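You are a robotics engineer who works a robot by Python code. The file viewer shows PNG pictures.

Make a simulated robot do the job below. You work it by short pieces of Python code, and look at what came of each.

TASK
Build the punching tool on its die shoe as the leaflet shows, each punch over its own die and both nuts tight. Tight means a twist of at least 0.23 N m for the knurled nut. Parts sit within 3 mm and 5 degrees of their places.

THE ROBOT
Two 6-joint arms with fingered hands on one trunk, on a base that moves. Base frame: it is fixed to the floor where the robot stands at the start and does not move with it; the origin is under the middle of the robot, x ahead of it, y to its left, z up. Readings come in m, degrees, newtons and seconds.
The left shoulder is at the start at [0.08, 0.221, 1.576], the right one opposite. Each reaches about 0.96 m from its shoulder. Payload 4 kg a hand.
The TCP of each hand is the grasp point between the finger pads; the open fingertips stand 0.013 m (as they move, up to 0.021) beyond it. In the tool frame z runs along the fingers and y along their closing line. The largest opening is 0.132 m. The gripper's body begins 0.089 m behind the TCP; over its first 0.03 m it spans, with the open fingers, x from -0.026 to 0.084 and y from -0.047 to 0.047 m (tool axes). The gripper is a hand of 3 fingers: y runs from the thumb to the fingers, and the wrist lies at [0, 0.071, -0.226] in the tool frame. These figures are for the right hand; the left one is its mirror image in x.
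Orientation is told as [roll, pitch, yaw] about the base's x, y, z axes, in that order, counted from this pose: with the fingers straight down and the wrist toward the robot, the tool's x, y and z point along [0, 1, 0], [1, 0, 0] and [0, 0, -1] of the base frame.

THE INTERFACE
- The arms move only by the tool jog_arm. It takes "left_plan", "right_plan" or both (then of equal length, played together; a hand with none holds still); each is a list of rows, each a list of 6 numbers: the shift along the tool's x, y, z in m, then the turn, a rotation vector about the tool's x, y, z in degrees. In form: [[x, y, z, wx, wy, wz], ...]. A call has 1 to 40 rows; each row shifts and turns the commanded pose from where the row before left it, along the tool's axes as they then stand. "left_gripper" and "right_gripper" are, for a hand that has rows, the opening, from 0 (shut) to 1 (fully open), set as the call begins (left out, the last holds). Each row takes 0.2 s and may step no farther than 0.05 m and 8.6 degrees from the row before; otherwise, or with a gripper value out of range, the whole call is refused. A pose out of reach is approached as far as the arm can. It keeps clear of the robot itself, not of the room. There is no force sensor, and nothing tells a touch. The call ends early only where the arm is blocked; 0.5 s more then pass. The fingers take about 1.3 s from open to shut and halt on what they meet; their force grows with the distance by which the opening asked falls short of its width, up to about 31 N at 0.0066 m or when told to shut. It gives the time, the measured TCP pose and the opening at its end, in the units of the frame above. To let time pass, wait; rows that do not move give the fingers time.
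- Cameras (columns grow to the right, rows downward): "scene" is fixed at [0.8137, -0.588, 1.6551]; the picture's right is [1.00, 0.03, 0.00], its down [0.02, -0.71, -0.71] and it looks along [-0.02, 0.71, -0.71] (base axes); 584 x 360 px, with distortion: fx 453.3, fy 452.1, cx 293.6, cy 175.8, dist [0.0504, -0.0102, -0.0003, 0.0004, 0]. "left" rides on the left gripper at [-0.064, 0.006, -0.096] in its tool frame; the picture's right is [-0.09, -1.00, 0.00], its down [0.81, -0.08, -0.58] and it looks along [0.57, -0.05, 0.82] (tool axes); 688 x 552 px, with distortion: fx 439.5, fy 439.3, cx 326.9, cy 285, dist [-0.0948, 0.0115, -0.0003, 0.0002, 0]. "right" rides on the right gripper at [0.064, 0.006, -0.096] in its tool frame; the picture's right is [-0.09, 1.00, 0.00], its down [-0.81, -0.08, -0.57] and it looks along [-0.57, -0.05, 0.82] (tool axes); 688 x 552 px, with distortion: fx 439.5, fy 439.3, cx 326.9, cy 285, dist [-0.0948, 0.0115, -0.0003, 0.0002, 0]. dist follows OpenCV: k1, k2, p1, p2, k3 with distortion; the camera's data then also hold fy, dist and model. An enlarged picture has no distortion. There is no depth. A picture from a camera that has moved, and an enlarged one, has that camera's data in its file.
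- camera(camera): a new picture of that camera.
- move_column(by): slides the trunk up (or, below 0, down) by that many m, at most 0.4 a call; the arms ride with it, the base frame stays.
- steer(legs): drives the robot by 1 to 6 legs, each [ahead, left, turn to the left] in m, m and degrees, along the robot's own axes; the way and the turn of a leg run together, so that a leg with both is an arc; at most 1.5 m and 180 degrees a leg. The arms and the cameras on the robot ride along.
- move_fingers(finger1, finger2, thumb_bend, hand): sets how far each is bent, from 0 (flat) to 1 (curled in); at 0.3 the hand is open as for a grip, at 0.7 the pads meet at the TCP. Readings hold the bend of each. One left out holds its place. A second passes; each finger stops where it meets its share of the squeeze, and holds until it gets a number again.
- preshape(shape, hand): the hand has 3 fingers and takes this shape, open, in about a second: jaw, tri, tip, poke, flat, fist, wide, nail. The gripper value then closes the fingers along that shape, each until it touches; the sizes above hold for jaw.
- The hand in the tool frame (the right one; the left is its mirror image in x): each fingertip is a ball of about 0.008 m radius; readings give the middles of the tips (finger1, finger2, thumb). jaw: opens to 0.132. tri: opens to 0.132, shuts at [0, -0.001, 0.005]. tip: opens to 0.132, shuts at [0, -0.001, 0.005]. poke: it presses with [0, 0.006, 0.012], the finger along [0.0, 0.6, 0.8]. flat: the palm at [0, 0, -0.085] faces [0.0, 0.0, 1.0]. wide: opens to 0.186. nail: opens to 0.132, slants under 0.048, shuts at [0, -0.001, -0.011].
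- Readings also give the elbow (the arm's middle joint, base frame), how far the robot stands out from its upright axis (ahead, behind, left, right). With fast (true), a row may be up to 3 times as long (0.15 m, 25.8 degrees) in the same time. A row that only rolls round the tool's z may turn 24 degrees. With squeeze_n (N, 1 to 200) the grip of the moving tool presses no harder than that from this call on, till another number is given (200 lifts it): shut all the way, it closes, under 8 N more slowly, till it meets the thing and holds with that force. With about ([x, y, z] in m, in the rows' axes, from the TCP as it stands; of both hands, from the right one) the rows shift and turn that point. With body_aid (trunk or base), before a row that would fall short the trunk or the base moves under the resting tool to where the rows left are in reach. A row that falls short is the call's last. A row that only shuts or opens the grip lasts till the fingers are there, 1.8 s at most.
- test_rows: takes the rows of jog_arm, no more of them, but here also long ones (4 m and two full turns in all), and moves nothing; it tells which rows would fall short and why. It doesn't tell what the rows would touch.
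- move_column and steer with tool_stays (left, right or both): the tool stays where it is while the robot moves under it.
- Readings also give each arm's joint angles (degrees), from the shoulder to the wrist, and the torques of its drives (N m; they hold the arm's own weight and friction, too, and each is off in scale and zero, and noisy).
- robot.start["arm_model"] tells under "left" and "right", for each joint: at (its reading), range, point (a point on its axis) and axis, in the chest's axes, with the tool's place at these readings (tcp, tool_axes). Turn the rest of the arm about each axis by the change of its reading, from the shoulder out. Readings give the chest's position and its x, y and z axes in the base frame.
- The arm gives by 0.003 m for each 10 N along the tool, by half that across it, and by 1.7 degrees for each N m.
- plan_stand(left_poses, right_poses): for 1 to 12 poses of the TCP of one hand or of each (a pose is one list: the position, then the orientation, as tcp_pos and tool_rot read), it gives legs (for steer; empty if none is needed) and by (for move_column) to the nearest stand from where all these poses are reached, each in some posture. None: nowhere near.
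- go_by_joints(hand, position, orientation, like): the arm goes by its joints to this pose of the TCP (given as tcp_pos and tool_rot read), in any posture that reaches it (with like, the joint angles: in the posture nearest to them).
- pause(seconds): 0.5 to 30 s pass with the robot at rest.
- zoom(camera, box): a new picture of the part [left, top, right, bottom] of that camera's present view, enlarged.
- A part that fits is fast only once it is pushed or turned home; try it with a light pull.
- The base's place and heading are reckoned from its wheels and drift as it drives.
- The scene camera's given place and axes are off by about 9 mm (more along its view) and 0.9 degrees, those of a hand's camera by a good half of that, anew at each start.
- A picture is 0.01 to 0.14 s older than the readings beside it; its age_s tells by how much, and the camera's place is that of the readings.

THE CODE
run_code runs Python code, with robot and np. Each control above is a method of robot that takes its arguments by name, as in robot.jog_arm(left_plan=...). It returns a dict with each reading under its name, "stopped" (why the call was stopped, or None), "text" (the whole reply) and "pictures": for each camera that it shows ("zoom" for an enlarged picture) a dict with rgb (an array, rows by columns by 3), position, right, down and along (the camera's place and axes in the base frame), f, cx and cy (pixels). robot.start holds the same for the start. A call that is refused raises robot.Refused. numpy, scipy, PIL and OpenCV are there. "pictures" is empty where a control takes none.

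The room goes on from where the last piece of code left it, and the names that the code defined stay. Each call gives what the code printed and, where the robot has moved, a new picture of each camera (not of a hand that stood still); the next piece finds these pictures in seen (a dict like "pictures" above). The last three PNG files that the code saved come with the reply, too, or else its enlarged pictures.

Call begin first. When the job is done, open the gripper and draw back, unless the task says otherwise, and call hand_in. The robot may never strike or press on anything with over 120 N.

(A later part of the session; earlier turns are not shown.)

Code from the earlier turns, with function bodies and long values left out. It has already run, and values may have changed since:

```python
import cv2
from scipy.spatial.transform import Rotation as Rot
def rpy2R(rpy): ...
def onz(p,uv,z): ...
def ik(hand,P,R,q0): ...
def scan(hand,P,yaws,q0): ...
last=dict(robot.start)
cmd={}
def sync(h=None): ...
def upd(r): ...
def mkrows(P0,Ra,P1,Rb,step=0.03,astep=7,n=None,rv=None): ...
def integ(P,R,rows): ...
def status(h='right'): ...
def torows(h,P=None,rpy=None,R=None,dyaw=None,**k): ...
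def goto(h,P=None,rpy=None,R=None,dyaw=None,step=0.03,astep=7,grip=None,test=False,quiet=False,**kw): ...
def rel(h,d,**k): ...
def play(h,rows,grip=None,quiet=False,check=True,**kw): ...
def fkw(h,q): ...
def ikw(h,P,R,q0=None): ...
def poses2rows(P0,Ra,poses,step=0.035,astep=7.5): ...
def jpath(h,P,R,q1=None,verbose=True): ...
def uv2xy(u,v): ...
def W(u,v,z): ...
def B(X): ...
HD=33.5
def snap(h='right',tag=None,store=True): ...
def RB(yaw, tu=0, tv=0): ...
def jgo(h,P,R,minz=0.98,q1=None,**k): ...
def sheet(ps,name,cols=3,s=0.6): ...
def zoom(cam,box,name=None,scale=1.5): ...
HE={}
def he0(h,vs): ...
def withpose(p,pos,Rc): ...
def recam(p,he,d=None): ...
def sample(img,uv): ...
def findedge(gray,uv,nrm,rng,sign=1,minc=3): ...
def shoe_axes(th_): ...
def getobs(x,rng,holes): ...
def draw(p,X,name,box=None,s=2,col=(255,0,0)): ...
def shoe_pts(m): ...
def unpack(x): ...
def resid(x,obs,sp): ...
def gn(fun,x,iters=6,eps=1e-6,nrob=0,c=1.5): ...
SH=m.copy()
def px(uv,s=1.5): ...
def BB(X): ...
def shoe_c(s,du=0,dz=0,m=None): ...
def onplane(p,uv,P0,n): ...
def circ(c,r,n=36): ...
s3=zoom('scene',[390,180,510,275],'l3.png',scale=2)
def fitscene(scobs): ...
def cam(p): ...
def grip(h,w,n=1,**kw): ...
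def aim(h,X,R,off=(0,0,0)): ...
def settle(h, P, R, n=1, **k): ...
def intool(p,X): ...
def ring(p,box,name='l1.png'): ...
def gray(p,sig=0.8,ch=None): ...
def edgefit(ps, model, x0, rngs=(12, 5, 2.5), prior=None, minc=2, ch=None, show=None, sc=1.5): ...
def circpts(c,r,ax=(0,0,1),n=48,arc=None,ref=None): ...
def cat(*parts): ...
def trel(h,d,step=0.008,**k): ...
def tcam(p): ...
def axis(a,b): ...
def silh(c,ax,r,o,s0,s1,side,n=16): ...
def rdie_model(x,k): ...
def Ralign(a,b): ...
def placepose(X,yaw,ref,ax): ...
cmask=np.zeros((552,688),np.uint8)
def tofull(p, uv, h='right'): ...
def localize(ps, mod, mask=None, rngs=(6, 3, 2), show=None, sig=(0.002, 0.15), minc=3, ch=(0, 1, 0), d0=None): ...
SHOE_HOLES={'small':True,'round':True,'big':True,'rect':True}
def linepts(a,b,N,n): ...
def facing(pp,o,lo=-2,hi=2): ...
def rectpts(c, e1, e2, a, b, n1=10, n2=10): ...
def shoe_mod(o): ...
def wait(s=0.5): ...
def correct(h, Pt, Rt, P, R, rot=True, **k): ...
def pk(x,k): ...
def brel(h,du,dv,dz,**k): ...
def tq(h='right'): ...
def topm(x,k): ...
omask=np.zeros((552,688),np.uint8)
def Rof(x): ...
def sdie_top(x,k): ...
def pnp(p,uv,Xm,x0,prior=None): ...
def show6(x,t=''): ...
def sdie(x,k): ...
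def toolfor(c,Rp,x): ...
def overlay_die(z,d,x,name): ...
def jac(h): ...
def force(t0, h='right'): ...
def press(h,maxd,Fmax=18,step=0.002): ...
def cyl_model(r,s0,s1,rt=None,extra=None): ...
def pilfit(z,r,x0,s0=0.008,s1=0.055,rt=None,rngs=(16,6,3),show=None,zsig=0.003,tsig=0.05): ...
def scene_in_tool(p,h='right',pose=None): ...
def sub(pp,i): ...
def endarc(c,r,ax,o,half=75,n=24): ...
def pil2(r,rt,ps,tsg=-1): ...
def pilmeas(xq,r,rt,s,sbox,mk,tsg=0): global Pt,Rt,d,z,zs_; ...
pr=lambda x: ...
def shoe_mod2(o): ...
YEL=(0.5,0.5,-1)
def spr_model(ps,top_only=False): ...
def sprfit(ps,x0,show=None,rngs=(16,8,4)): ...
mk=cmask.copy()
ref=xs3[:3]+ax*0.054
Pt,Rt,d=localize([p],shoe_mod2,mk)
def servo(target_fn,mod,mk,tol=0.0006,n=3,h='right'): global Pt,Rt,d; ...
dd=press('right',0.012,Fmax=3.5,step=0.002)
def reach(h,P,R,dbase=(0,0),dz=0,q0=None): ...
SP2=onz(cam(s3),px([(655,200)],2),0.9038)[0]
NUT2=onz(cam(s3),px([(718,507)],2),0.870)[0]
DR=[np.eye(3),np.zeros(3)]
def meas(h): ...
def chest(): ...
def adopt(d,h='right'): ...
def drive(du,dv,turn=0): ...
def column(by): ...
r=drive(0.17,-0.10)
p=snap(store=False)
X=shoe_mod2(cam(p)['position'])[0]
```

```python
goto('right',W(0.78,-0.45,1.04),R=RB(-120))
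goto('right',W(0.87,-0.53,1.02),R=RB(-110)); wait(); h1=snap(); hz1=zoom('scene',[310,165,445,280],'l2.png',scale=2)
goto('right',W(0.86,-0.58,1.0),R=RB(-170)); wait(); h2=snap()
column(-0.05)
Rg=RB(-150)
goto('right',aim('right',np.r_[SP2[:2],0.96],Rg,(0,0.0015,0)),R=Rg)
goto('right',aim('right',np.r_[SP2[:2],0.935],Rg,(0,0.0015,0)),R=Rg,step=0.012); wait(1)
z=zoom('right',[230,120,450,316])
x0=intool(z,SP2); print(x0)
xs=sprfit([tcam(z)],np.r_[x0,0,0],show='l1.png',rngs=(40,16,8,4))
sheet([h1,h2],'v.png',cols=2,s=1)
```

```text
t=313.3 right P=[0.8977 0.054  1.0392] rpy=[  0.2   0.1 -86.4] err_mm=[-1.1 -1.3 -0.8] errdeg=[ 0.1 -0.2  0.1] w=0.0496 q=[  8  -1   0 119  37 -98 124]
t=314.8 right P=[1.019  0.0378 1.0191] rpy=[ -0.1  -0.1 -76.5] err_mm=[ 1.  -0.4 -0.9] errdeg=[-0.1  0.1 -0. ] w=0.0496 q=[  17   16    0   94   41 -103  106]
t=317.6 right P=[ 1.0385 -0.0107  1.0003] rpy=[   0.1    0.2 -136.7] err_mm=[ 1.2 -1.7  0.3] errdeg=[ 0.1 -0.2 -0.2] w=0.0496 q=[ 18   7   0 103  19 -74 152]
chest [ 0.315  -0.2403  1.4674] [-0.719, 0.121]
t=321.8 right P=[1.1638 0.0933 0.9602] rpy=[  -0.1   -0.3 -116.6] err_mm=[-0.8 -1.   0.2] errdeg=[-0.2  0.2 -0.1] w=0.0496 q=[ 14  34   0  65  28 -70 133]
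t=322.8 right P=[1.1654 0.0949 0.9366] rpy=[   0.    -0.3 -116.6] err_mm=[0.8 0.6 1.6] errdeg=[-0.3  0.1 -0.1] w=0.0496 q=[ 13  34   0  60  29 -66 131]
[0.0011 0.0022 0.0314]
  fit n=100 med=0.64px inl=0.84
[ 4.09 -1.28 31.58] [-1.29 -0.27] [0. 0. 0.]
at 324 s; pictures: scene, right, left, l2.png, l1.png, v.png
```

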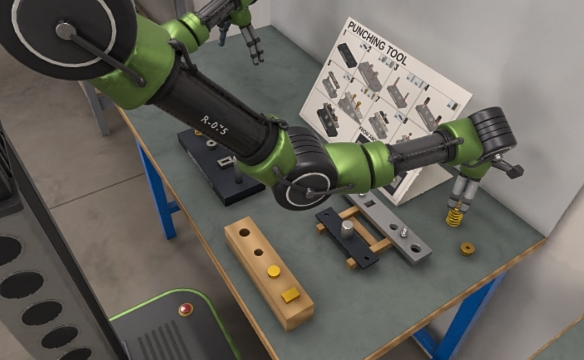

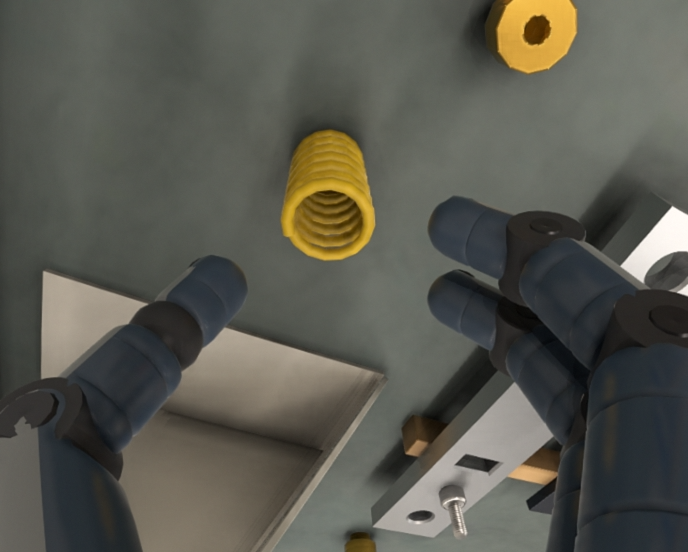

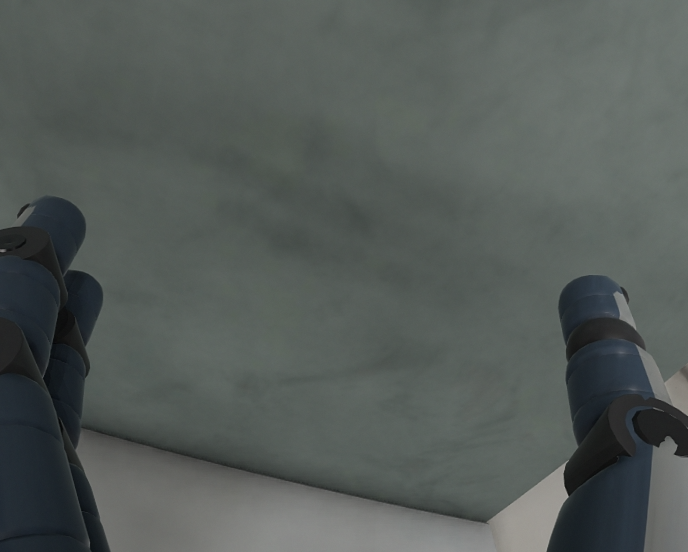

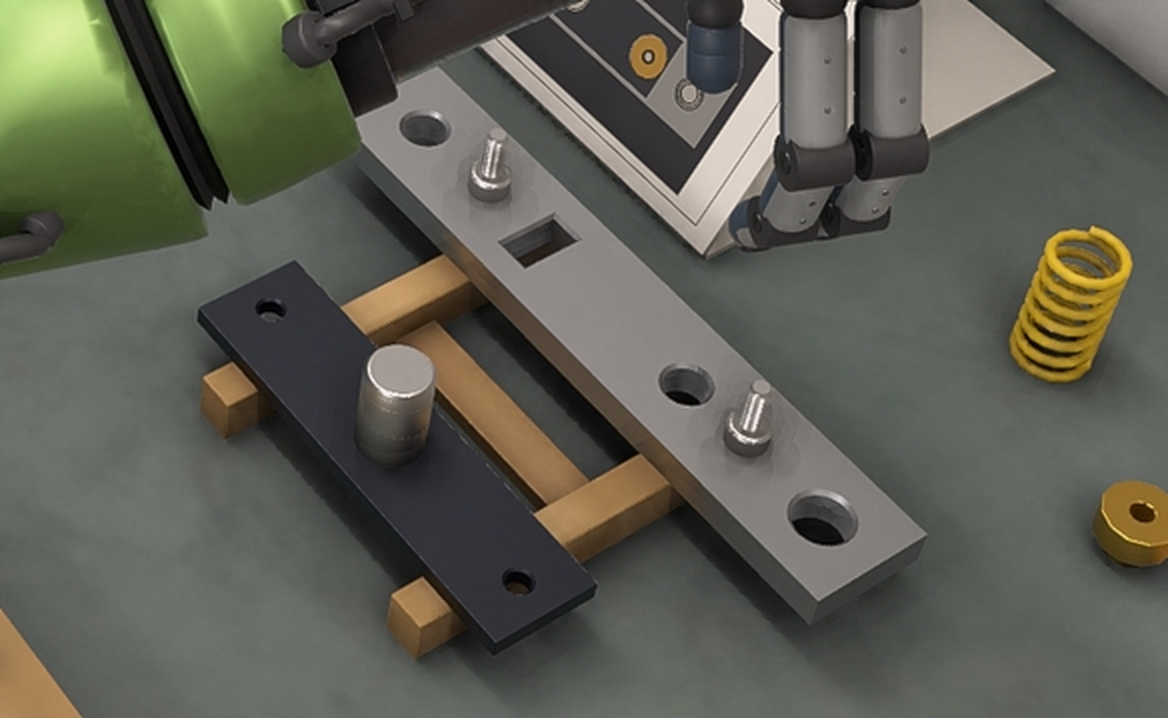

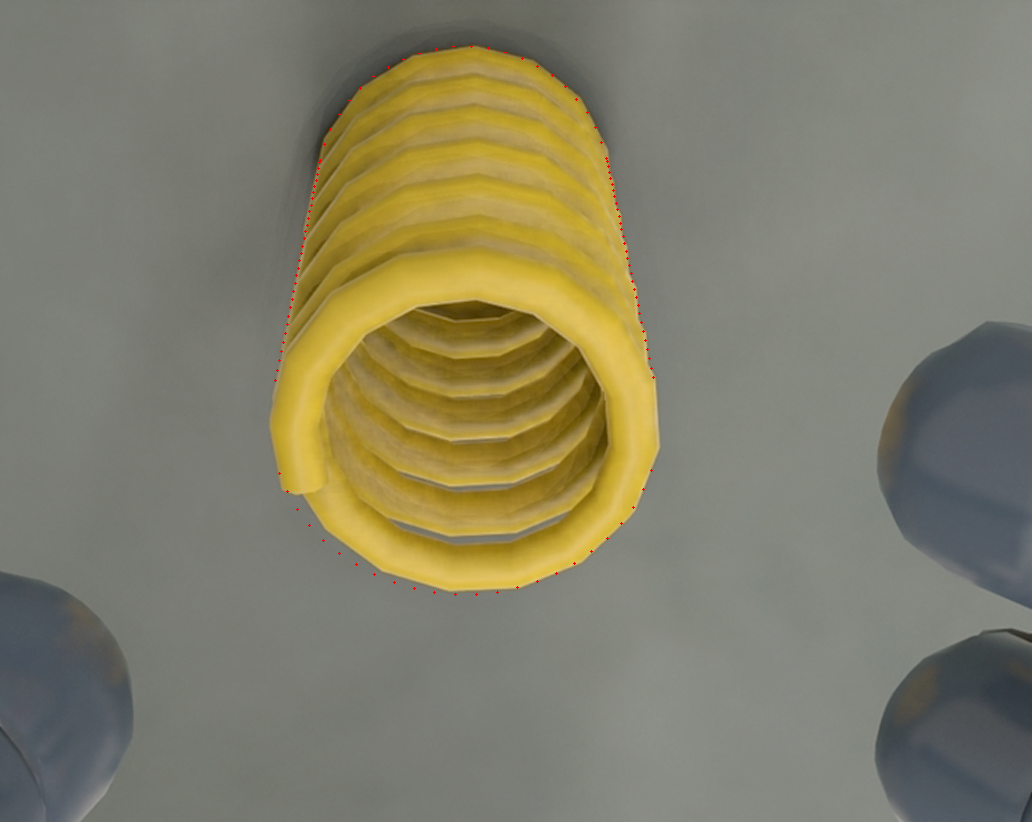

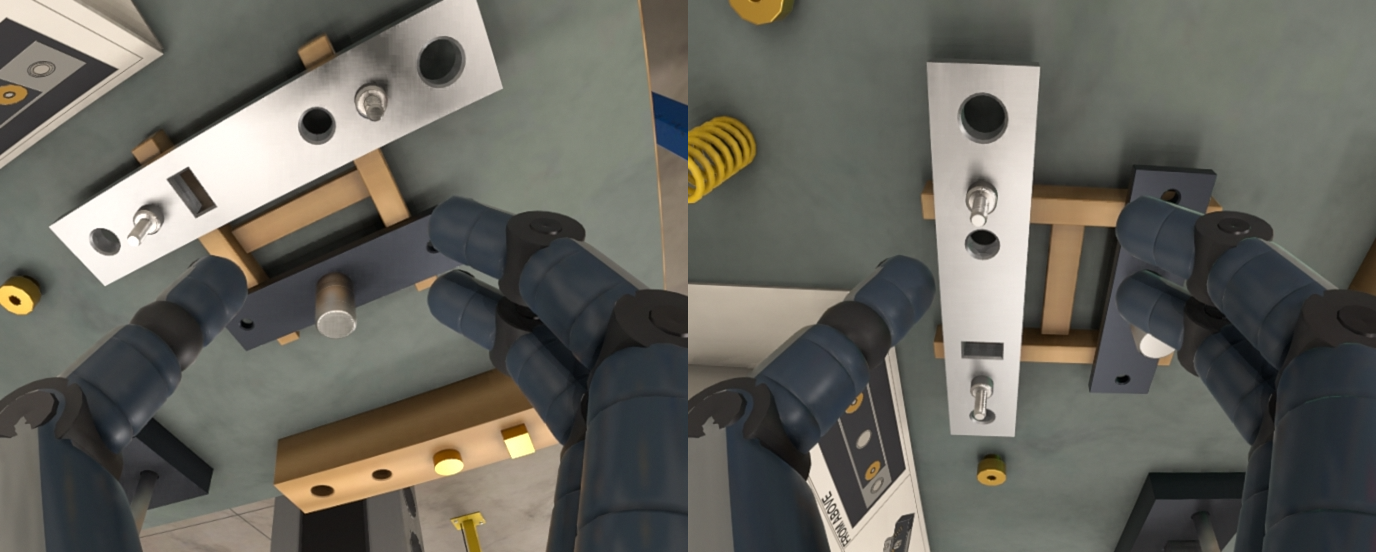

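```python
n2a=snap()
trel('right',[xs[0]-0.0006,xs[1]-0.0015,0]); trel('right',[0,0,xs[2]+0.010],step=0.008); wait()
za=zoom('right',[230,140,480,380]); xs1=sprfit([tcam(za)],np.array([0,0.0015,-0.010,0,0]),rngs=(24,8,4))
assert np.abs(xs1[:2]-[0,0.0015]).max()<0.003
grip('right',0,squeeze_n=12); wait(1)
brel('right',0,0,0.04,step=0.008); wait(3); print(last['right_fingertips'])
zb=zoom('right',[230,140,480,380]); xs2=sprfit([tcam(zb)],xs1,show='l1.png')
assert abs(xs2[2]-xs1[2])<0.006 and last['right_grip_width']>0.015
goto('right',W(1.0,-0.58,0.99),R=RB(-150))
goto('right',W(0.85,-0.56,0.99),R=RB(-140))
column(0.05)
ax=axis(xs2[3],xs2[4]); ref=xs2[:3]+ax*0.054
P,R=placepose(shoe_c(-.108,0,0.083+0.02),-110,ref,ax); print(reach('right',P,R),reach('right',P-[0,0,.1],R))
```

```text
t=324.4 right P=[1.1678 0.0949 0.9352] rpy=[  -0.1   -0.3 -116.6] err_mm=[-1.1 -0.3  0.2] errdeg=[-0.2  0.2 -0.1] w=0.0496 q=[ 14  34   0  59  29 -65 131]
t=326.1 right P=[1.1697 0.0967 0.8937] rpy=[  -0.1   -0.3 -116.6] err_mm=[0.8 1.5 0.3] errdeg=[-0.2  0.2 -0.1] w=0.0496 q=[ 14  36   0  50  31 -58 126]
  fit n=96 med=1.01px inl=0.69
[ -0.78   2.05 -10.08] [-1.28 -0.12] [0. 0. 0.]
w 0.0224 bend [0.65, 0.63, 0.62] tips [[0.012, 0.0166, 0.005], [-0.0123, 0.0197, 0.006], [0.001, -0.0211, 0.004]]
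t=331.0 right P=[1.1703 0.0941 0.9349] rpy=[   0.    -0.3 -116.6] err_mm=[ 1.4 -1.1  1.5] errdeg=[-0.3  0.1 -0.1] w=0.0222 q=[ 14  35   0  58  29 -65 130]
[[0.0119, 0.0152, 0.0046], [-0.0125, 0.0193, 0.0045], [-0.0002, -0.0202, 0.0036]]
  fit n=68 med=1.40px inl=0.50
[-1.96  1.52 -9.82] [-0.29 -1.3 ] [0. 0. 0.]
t=335.0 right P=[1.154  0.0691 0.9918] rpy=[   0.    -0.2 -116.6] err_mm=[-0.   0.8  1.8] errdeg=[-0.2  0.1 -0.1] w=0.0222 q=[ 16  31   0  74  28 -76 135]
t=336.8 right P=[1.0192 0.0034 0.9929] rpy=[   0.    -0.1 -106.5] err_mm=[1.3 1.2 2.9] errdeg=[-0.1  0.   0. ] w=0.0222 q=[ 20  10   0 105  34 -92 129]
chest [ 0.3152 -0.2396  1.5147] [-0.769, 0.071]
(array([-37, -10,   0, 126,  20, -82, 150]), np.float64(0.0)) (array([-37, -13,   0, 112,  22, -66, 144]), np.float64(0.0))
at 339 s; pictures: scene, right, left, l1.png
```

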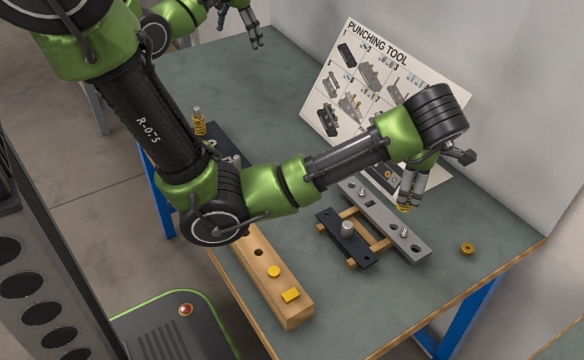

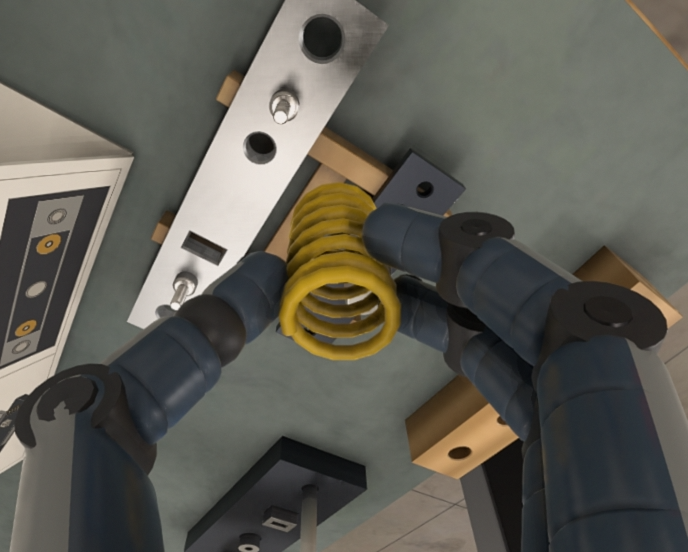

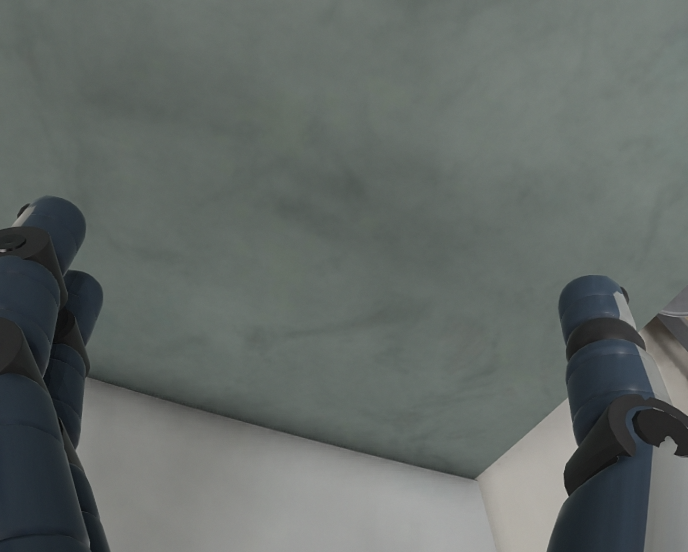

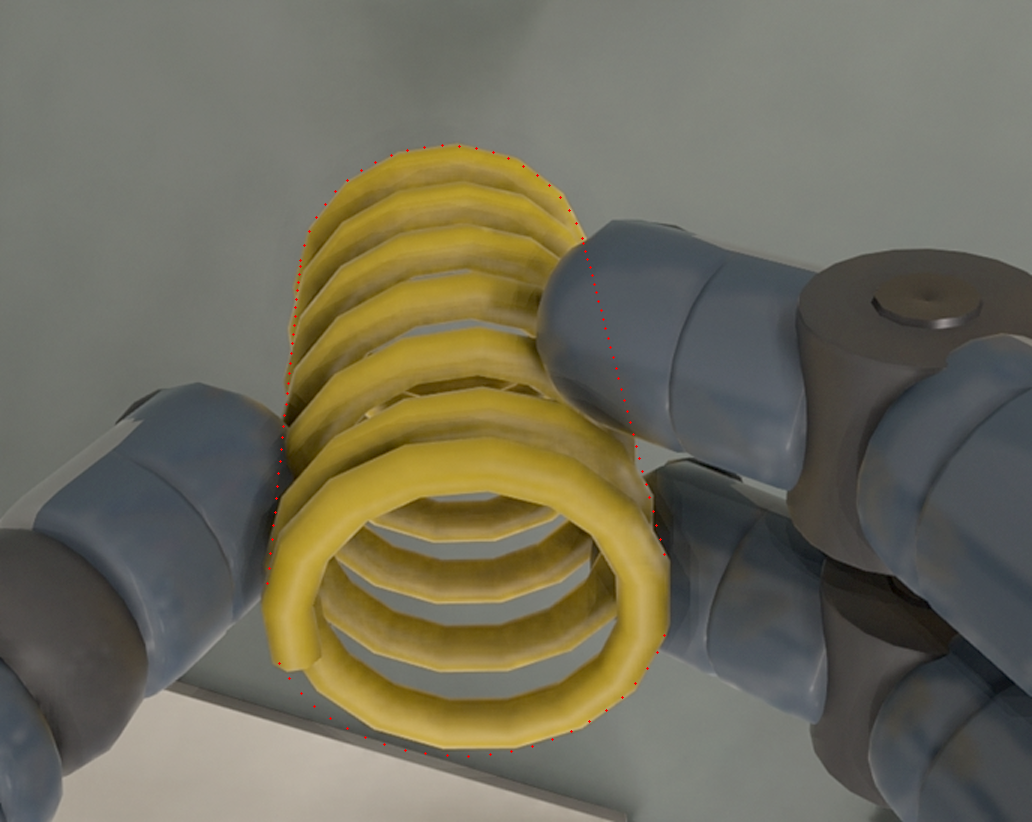

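```python
goto('right',W(0.76,-0.40,1.03),R=RB(-120))
P,R=placepose(shoe_c(-.108,0,0.083+0.015),-105,ref,ax); goto('right',P+[0,0,0.005],R=R); goto('right',P); wait(1)
p=snap(store=False); z=zoom('right',[230,120,480,380]); zs_=zoom('scene',[190,115,287,195])
mk=cmask.copy(); cv2.rectangle(mk,(275,100),(410,365),1,-1)
Pt,Rt,d=localize([p],shoe_mod2,mk,show=['l2.png'])
xs3=sprfit([tcam(z)],xs2,rngs=(8,4,3))
ax=axis(xs3[3]+np.radians(0.6),xs3[4]); ref=xs3[:3]+ax*0.054
print('spring bottom',B(Pt+Rt@ref-shoe_c(-.108))*1000,np.degrees(B(Rt@ax))[:2])
draw(cam(zs_),np.r_[circpts(Pt+Rt@ref,0.015)[0],circpts(shoe_c(-.108,0,0.083),0.0055)[0]],'l3.png',s=2);
```

```text
t=340.7 right P=[0.8537 0.0876 1.0283] rpy=[  0.1   0.2 -86.4] err_mm=[-0.8  1.7 -1.7] errdeg=[ 0.2 -0.1  0.1] w=0.0233 q=[  0  -5   0 121  34 -92 129]
t=343.0 right P=[0.6629 0.1723 1.0265] rpy=[  0.2  -1.2 -71.7] err_mm=[-2.7  0.3 -0.3] errdeg=[ 0.1  0.1 -0.2] w=0.0228 q=[-37 -10   0 126  23 -84 146]
t=343.7 right P=[0.6636 0.1714 1.0218] rpy=[  0.3  -1.2 -71.6] err_mm=[-2.  -0.6  0. ] errdeg=[ 0.1  0.  -0.1] w=0.0228 q=[-37 -11   0 126  23 -83 145]
  loc n=123 med=0.60 inl=0.96 d_mm=[-3.02  0.97  0.18] deg=[-0.15 -0.25  0.07] sd=[0.19 0.23 0.2 ]
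  fit n=59 med=0.92px inl=0.71
[ -1.87   1.37 -10.26] [-0.31 -1.38] [0. 0. 0.]
spring bottom [-2.8232  3.0873 98.4291] [ 0.5474 -0.1984]
at 345 s; pictures: scene, right, l2.png, l3.png
```

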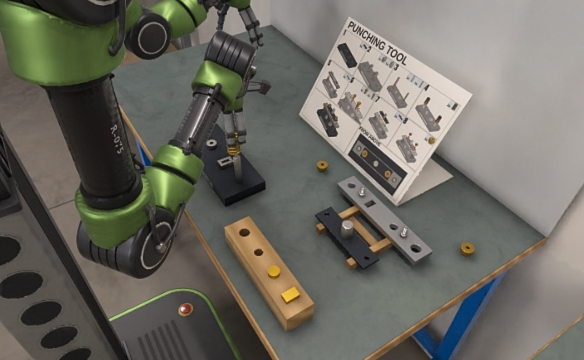

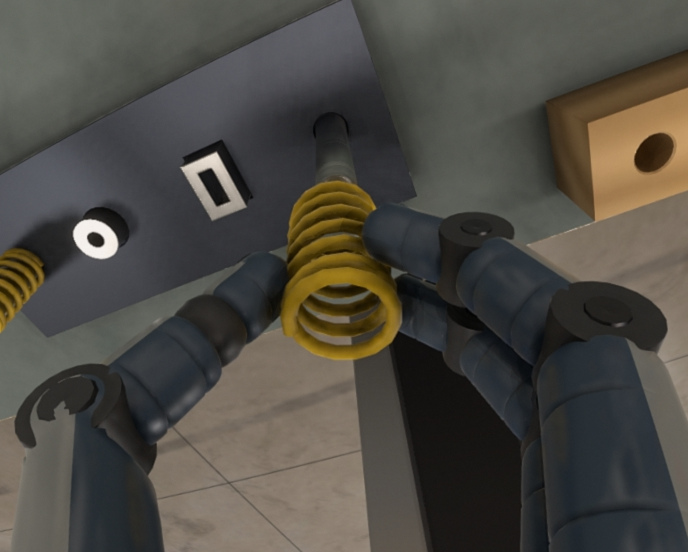

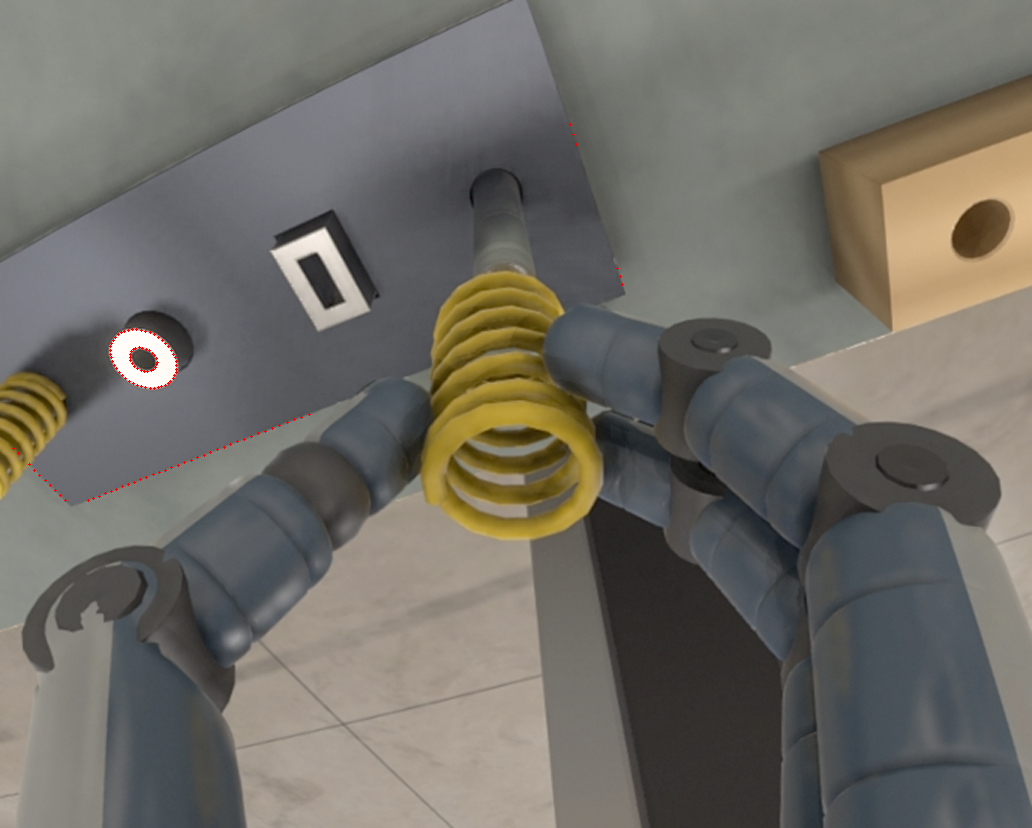

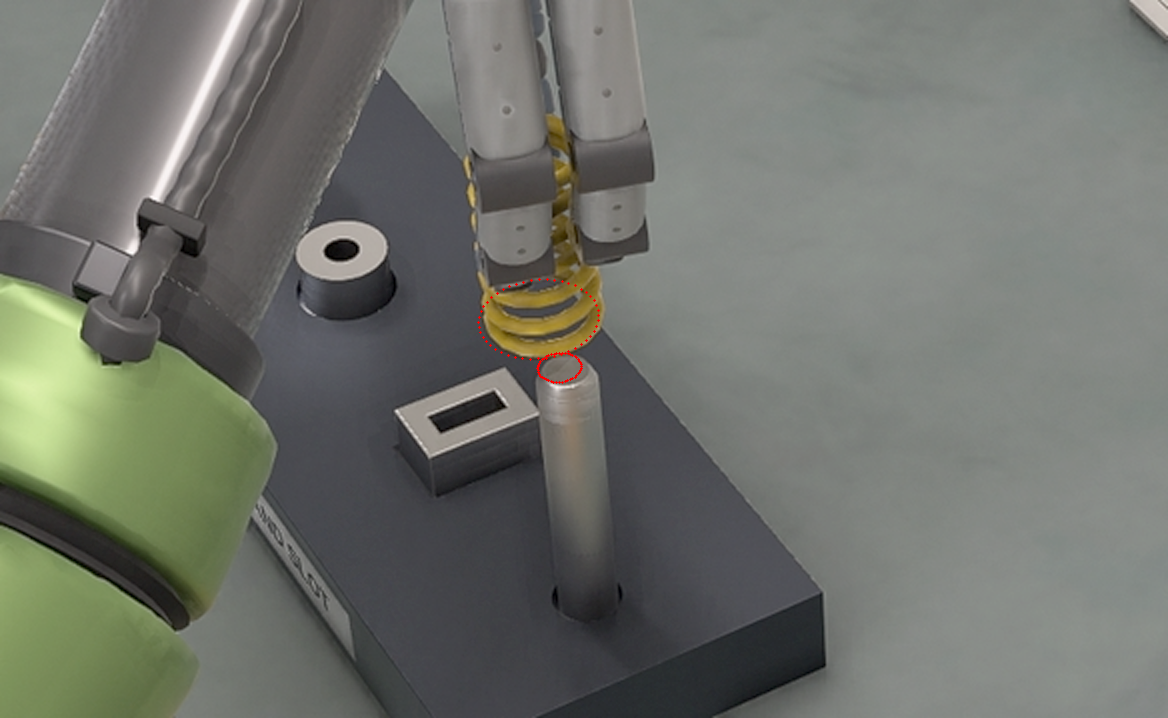

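```python
adopt(d)
servo(lambda Pt,Rt:Pt+Rt@ref-shoe_c(-.108,0,0.083)-np.array([0.0008,0,0]),shoe_mod2,mk,tol=0.0009)
dd=press('right',0.032,Fmax=5,step=0.004)
if dd>0.031: dd=press('right',0.06,Fmax=5,step=0.010)
if dd>0.059: dd=press('right',0.012,Fmax=3.5,step=0.002)
```

```text
loc n=123 med=0.62 inl=0.98 d_mm=[0.04 0.07 0.39] deg=[-0.16 -0.29  0.02] sd=[0.19 0.23 0.19]
   err mm [-3.46  3.46 15.64]
  loc n=117 med=0.74 inl=0.97 d_mm=[-0.11 -0.13 -0.94] deg=[-0.13 -0.19 -0.02] sd=[0.2  0.23 0.24]
   err mm [-0.36  0.67 15.31]
  d=4 z=1.0176 ez=-0.2 F=[-0.3 -0.7  1.4]
  d=8 z=1.0129 ez=-0.9 F=[-0.  -0.6  1.2]
  d=12 z=1.0093 ez=-0.5 F=[-0.2 -0.4  1.4]
  d=16 z=1.0059 ez=0.1 F=[-0.2 -1.   1.9]
  d=20 z=1.0006 ez=-1.2 F=[-0.4 -0.6  1.5]
  d=24 z=0.9980 ez=0.2 F=[-0.3 -0.3  1.4]
  d=28 z=0.9943 ez=0.5 F=[-0.1 -0.5  1.3]
  d=32 z=0.9883 ez=-1.5 F=[-0.   0.1 -0.2]
  d=10 z=0.9803 ez=0.5 F=[-0.1 -0.6  1.7]
  d=20 z=0.9701 ez=0.3 F=[-0.2 -0.8  1.4]
  d=30 z=0.9594 ez=-0.4 F=[ 0.1 -0.5  0.2]
  d=40 z=0.9494 ez=-0.4 F=[ 0.1 -0.5  1.4]
  d=50 z=0.9381 ez=-1.7 F=[ 0.4 -0.7  1.2]
  d=60 z=0.9297 ez=-0.1 F=[-0.1 -0.7  1.5]
  d=2 z=0.9277 ez=-0.1 F=[ 0.1 -0.3 -0.4]
  d=4 z=0.9259 ez=0.1 F=[ 0.2 -0.1 -0.3]
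  d=6 z=0.9235 ez=-0.3 F=[ 0.3 -0.1 -0.7]
  d=8 z=0.9240 ez=2.2 F=[-0.5 -0.7  3. ]
  d=10 z=0.9222 ez=2.4 F=[-0.8 -2.2  8.3]
at 358 s; pictures: scene, right
```

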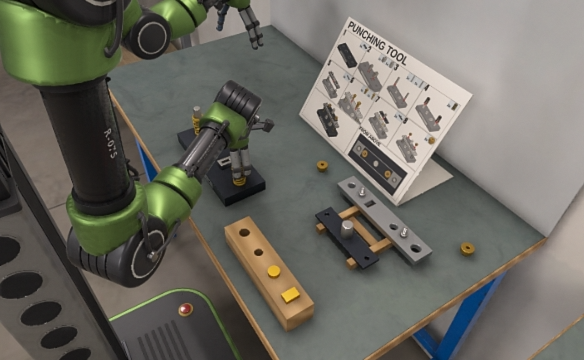

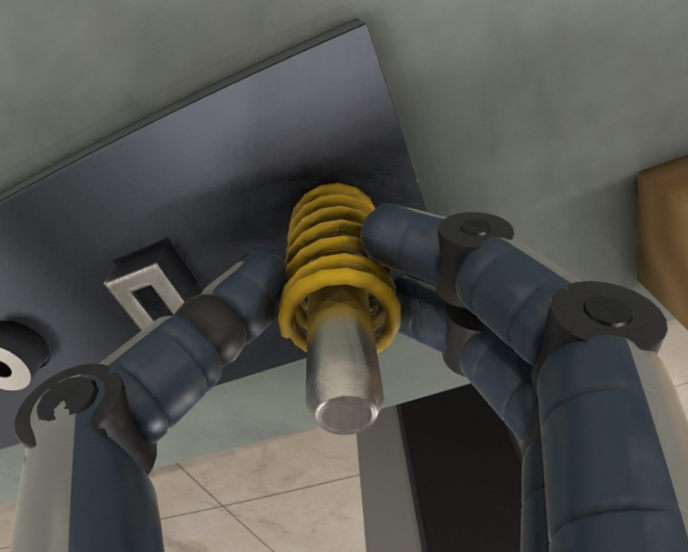

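```python
brel('right',0,0,0.003); grip('right',0.05); wait()
brel('right',0,0,0.075,step=0.015); wait()
p=snap(); z=zoom('right',[230,90,450,290]); zs_=zoom('scene',[190,135,287,200])
mk=omask.copy(); cv2.rectangle(mk,(285,100),(390,280),1,-1)
Pt,Rt,d=localize([p],shoe_mod2,mk)
x0=np.r_[(shoe_c(-.108,0,0.0538)-Pt)@Rt,(np.array([0,0,-1])@Rt)[:2]]
ps=[tcam(z),scene_in_tool(zs_,pose=(Pt,Rt))]
xx=sprfit(ps,x0,show='l1.png'); print('spring centre',B(Pt+Rt@(xx[:3]+axis(*xx[3:5])*0.027)-shoe_c(-.108))*1000)
```

```text
t=358.6 right P=[0.6666 0.1723 0.9232] rpy=[  0.5  -1.3 -71.5] err_mm=[0.2 0.1 0.4] errdeg=[ 0.1 -0.2  0. ] w=0.0230 q=[-36 -13   0 111  25 -68 137]
w 0.0497 bend [0.55, 0.55, 0.55] tips [[0.0123, 0.0325, 0.0051], [-0.0119, 0.0322, 0.0046], [-0.0005, -0.0345, 0.0036]]
t=361.9 right P=[0.6655 0.1695 0.9971] rpy=[  0.5  -1.4 -71.4] err_mm=[-0.9 -2.7 -0.7] errdeg=[-0.  -0.2  0.1] w=0.0504 q=[-36 -12   0 122  24 -80 142]
  loc n=86 med=0.63 inl=1.00 d_mm=[0.63 0.22 0.15] deg=[-0.16 -0.19  0.12] sd=[0.28 0.29 0.19]
  fit n=169 med=0.49px inl=0.90
[-0.11 -2.59 60.58] [-1.7  -1.36] [ 0.06 -1.71 -1.74]
spring centre [ 1.9044 -0.7653 30.1068]
at 362 s; pictures: scene, right, l1.png
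```

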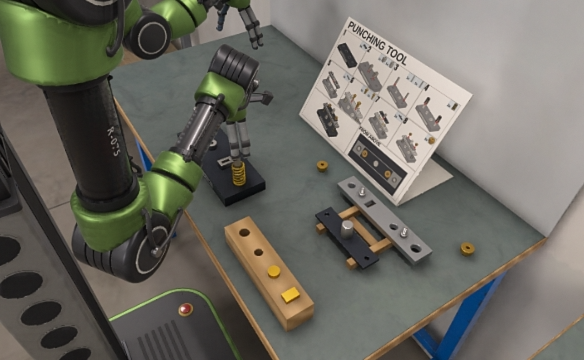

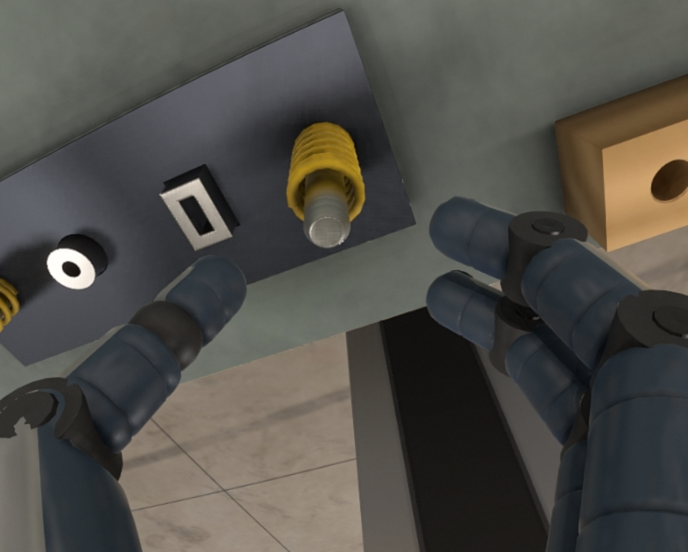

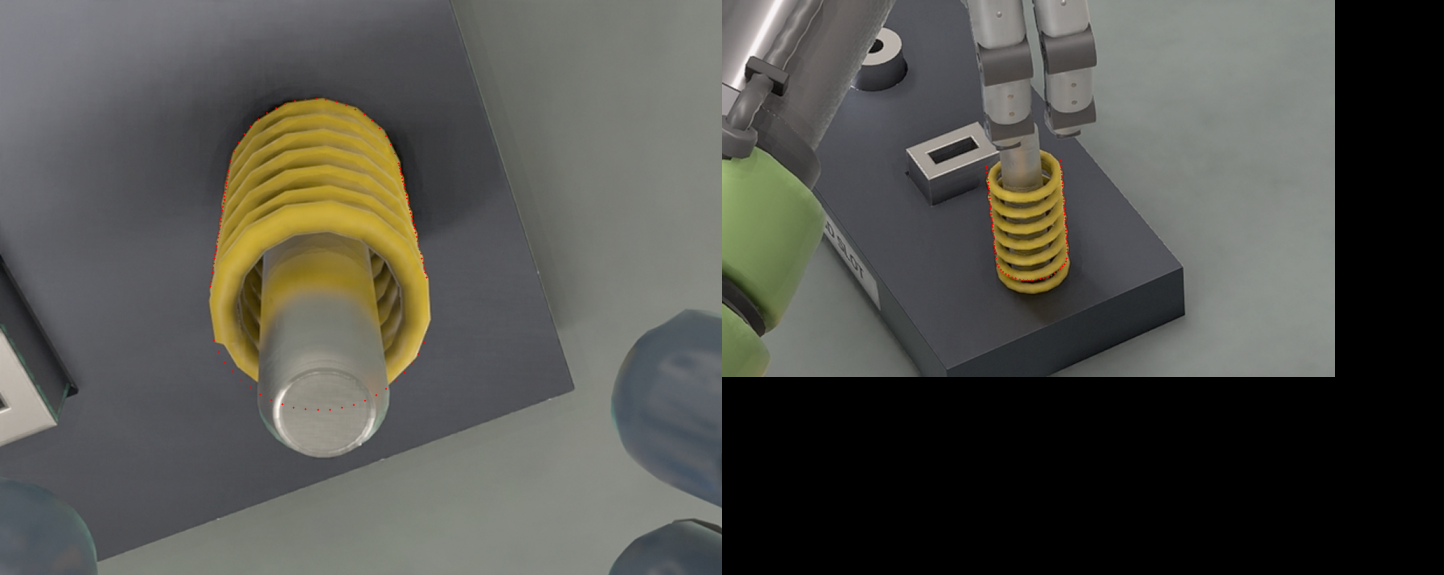

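```python
zz=recam(z,HE['right'],d); pw=[zz,cam(zs_)]
def sprw(x,k):
    o=pw[k]['position']; c=np.r_[x[:2],SH[2]+0.0018]; ax=np.array([0,0,1.])
    return cat(silh(c,ax,0.0148,o,0,.052,1,30)+(-1,),silh(c,ax,0.0148,o,0,.052,-1,30)+(-1,),endarc(c,0.0148,ax,o)+(-1,))
xx=edgefit(pw,sprw,shoe_c(-.108)[:2],rngs=(6,4,3),ch=YEL,minc=6); print(B(np.r_[xx,SH[2]]-shoe_c(-.108))*1000)
for k in (0,1): draw(pw[k],sprw(shoe_c(-.108)[:2],k)[0],f'l{k+1}.png',s=1.5+0.5*k)
```

```text
fit n=150 med=0.61px inl=0.96
[ 1.6644 -0.6875  0.    ]
at 362 s; pictures: l1.png, l2.png
```

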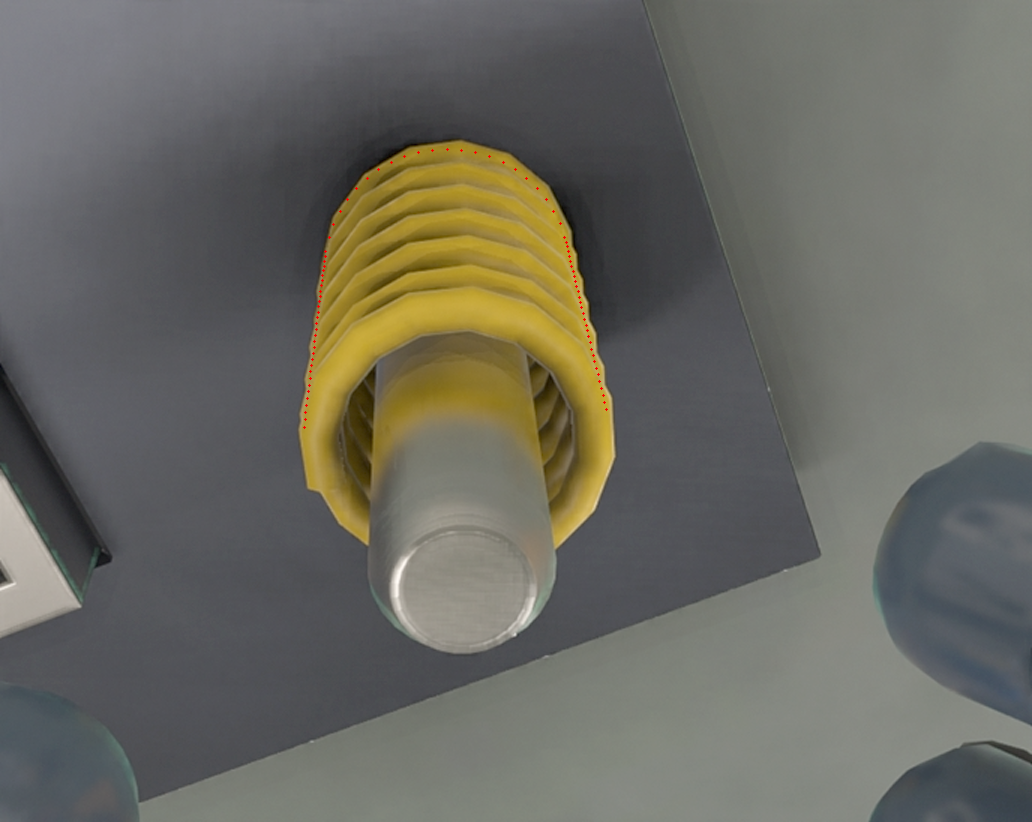

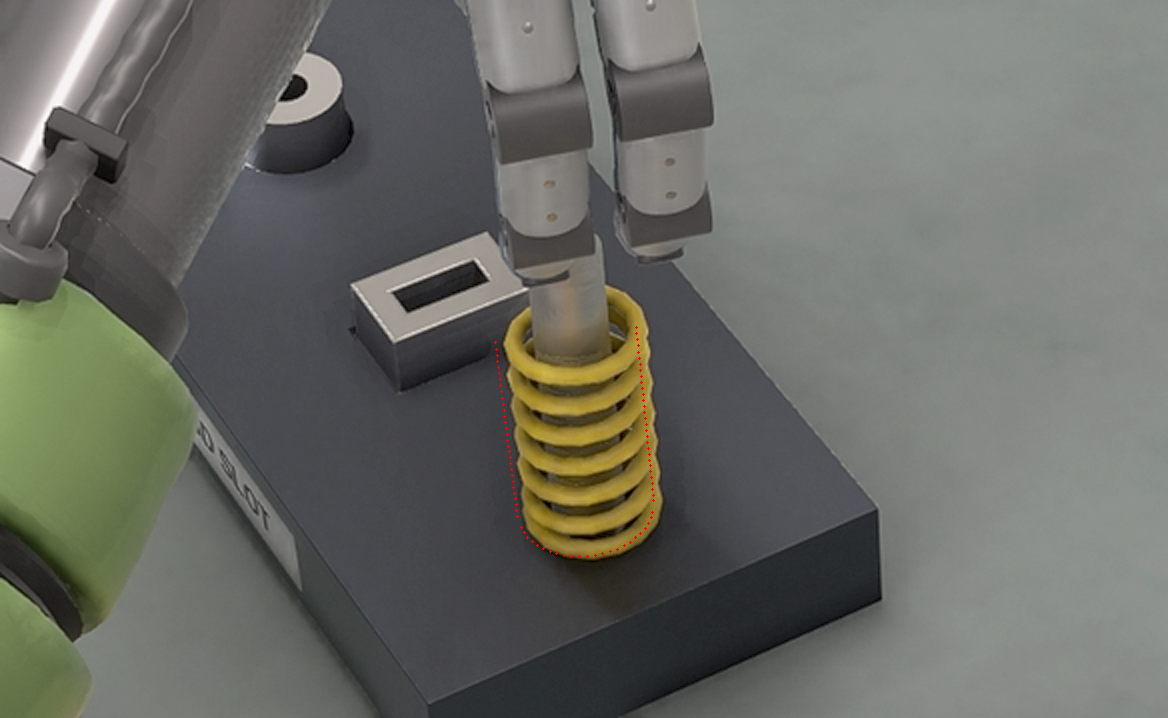

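```python
Rg=RB(-105)
P=np.r_[xx,SH[2]+0.0538-0.010]-Rg@np.array([-0.001,0.0015,0]); 
correct('right',Pt,Rt,P+[0,0,0.04],Rg,step=0.012,astep=1); brel('right',0,0,-0.04,step=0.008); wait()
grip('right',0,squeeze_n=10); wait(1); brel('right',0,0,0.004,step=0.002); wait(3)
def springpos():
    global pw
    zs_=zoom('scene',[190,135,287,200]); z=zoom('right',[230,120,480,380]); p=snap(store=False)
    mk=cmask.copy(); cv2.rectangle(mk,(275,150),(410,440),1,-1)
    Pt,Rt,d=localize([p],shoe_mod2,mk)
    pw=[recam(z,HE['right'],d),cam(zs_)]
    def mod(x,k):
        o=pw[k]['position']; c=np.r_[x[:2],SH[2]+0.0018+x[2]]; ax=np.array([0,0,1.])
        return cat(silh(c,ax,0.0148,o,0,.03,1,20)+(-1,),silh(c,ax,0.0148,o,0,.03,-1,20)+(-1,),endarc(c,0.0148,ax,o)+(-1,))
    x0=np.r_[shoe_c(-.108)[:2],0.003]
    x=edgefit(pw,mod,x0,rngs=(7,4,3),ch=YEL,minc=6,prior=lambda x:(x-x0)/0.003,show='l1.png'); e=np.r_[x[:2]-shoe_c(-.108)[:2],x[2]]; print('spring off',B(e)*1000); return e
e=springpos()
```

```text
correction mm [  1.35   1.99 -33.93] deg [ 1.33  1.11 -0.29]
t=363.4 right P=[0.6655 0.1747 0.9626] rpy=[ -0.2   0.  -71.8] err_mm=[-1.   0.1 -1.3] errdeg=[-0.3 -0.2 -0. ] w=0.0504 q=[-35 -13   0 117  26 -73 140]
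t=365.0 right P=[0.667  0.1745 0.9238] rpy=[ -0.1   0.  -71.8] err_mm=[ 0.5 -0.1 -0.1] errdeg=[-0.2 -0.3 -0. ] w=0.0504 q=[-35 -13   0 111  27 -68 136]
w 0.0229 bend [0.66, 0.62, 0.61] tips [[0.0117, 0.0151, 0.0064], [-0.012, 0.0208, 0.0061], [-0.0004, -0.023, 0.0036]]
t=369.0 right P=[0.6662 0.1746 0.9271] rpy=[ -0.1   0.  -71.8] err_mm=[-0.3 -0.  -0.8] errdeg=[-0.2 -0.3 -0. ] w=0.0232 q=[-35 -13   0 112  27 -68 137]
  loc n=37 med=0.75 inl=0.97 d_mm=[ 1.01 -0.06  0.37] deg=[-0.   -0.05  0.07] sd=[0.3  0.21 0.3 ]
  fit n=60 med=0.24px inl=0.95
spring off [ 1.056  -0.2586  6.1153]
at 372 s; pictures: scene, right, l1.png
```

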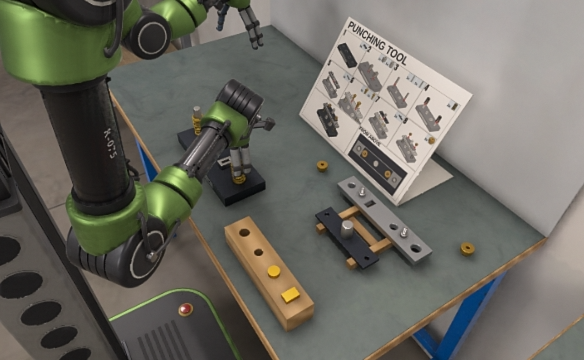

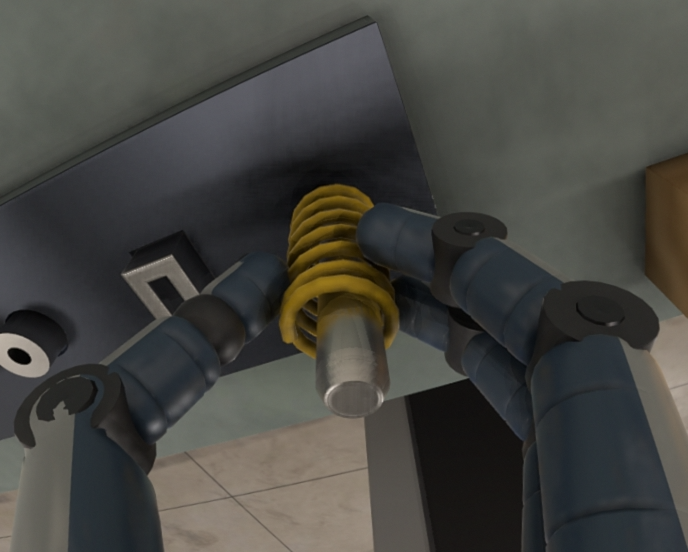

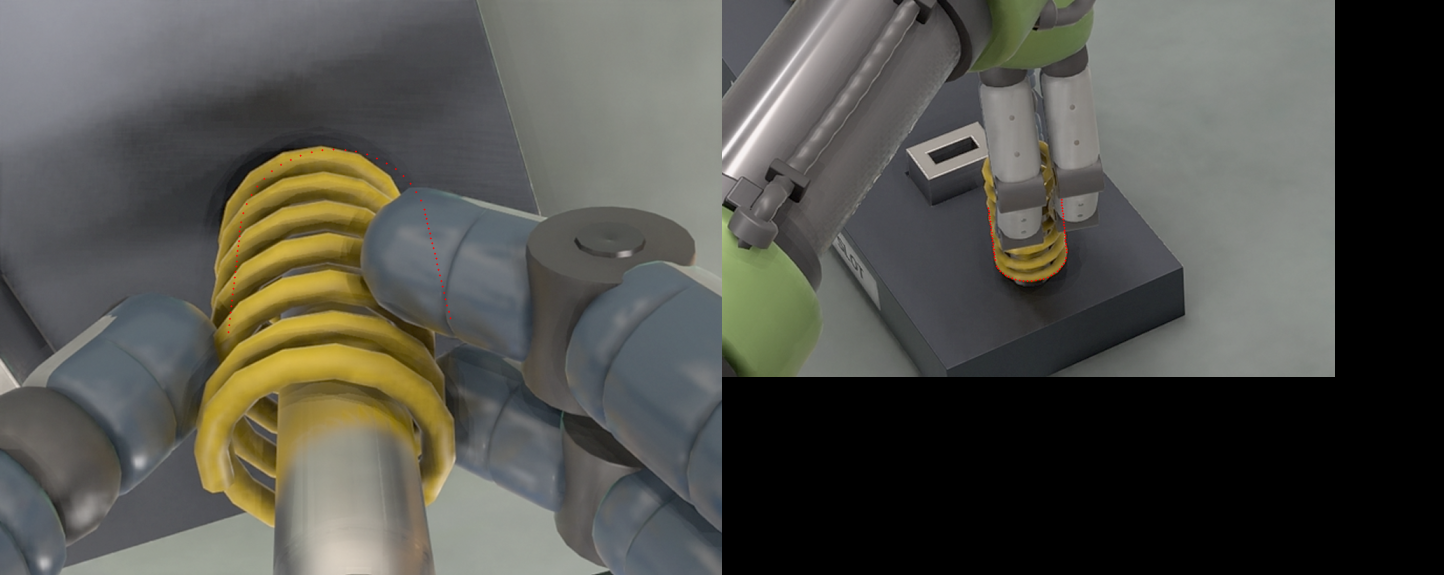

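```python
def springpos(e0):
    global pw
    zs_=zoom('scene',[190,135,287,200]); z=zoom('right',[230,120,480,380]); p=snap(store=False)
    mk=cmask.copy(); cv2.rectangle(mk,(275,150),(410,440),1,-1)
    Pt,Rt,d=localize([p],shoe_mod2,mk)
    pw=[recam(z,HE['right'],d),cam(zs_)]
    def mod(x,k):
        o=pw[k]['position']; c=np.r_[x[:2],SH[2]+0.0018+x[2]]; ax=np.array([0,0,1.])
        return cat(silh(c,ax,0.0148,o,0,.02,1,20)+(-1,),silh(c,ax,0.0148,o,0,.02,-1,20)+(-1,),endarc(c,0.0148,ax,o)+(-1,))
    x0=np.r_[shoe_c(-.108)[:2],0]+e0
    x=edgefit(pw,mod,x0,rngs=(10,5,3),ch=YEL,minc=6,prior=lambda x:(x-x0)/0.003,show='l1.png'); e=np.r_[x[:2]-shoe_c(-.108)[:2],x[2]]; print('spring off',B(e)*1000); return e
e=springpos(W(0.0015,0.0015,0.004))
rel('right',-0.75*np.r_[e[:2],0]); wait()
e=springpos(np.array([0,0,0.004]))
```

```text
loc n=37 med=0.75 inl=0.97 d_mm=[ 1.05 -0.02  0.35] deg=[-0.   -0.05  0.09] sd=[0.3  0.21 0.3 ]
  fit n=86 med=0.39px inl=0.92
spring off [2.1038 2.5759 3.0934]
t=372.5 right P=[0.6657 0.1721 0.9283] rpy=[ -0.1   0.  -71.8] err_mm=[-0.5 -0.   0.4] errdeg=[-0.2 -0.3 -0. ] w=0.0220 q=[-35 -14   0 112  27 -68 136]
  loc n=30 med=0.62 inl=0.87 d_mm=[ 0.97 -0.6  -0.36] deg=[-0.04 -0.03  0.06] sd=[0.33 0.22 0.31]
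  fit n=83 med=0.37px inl=0.90
spring off [0.2452 0.1289 3.4737]
at 373 s; pictures: scene, right, l1.png
```

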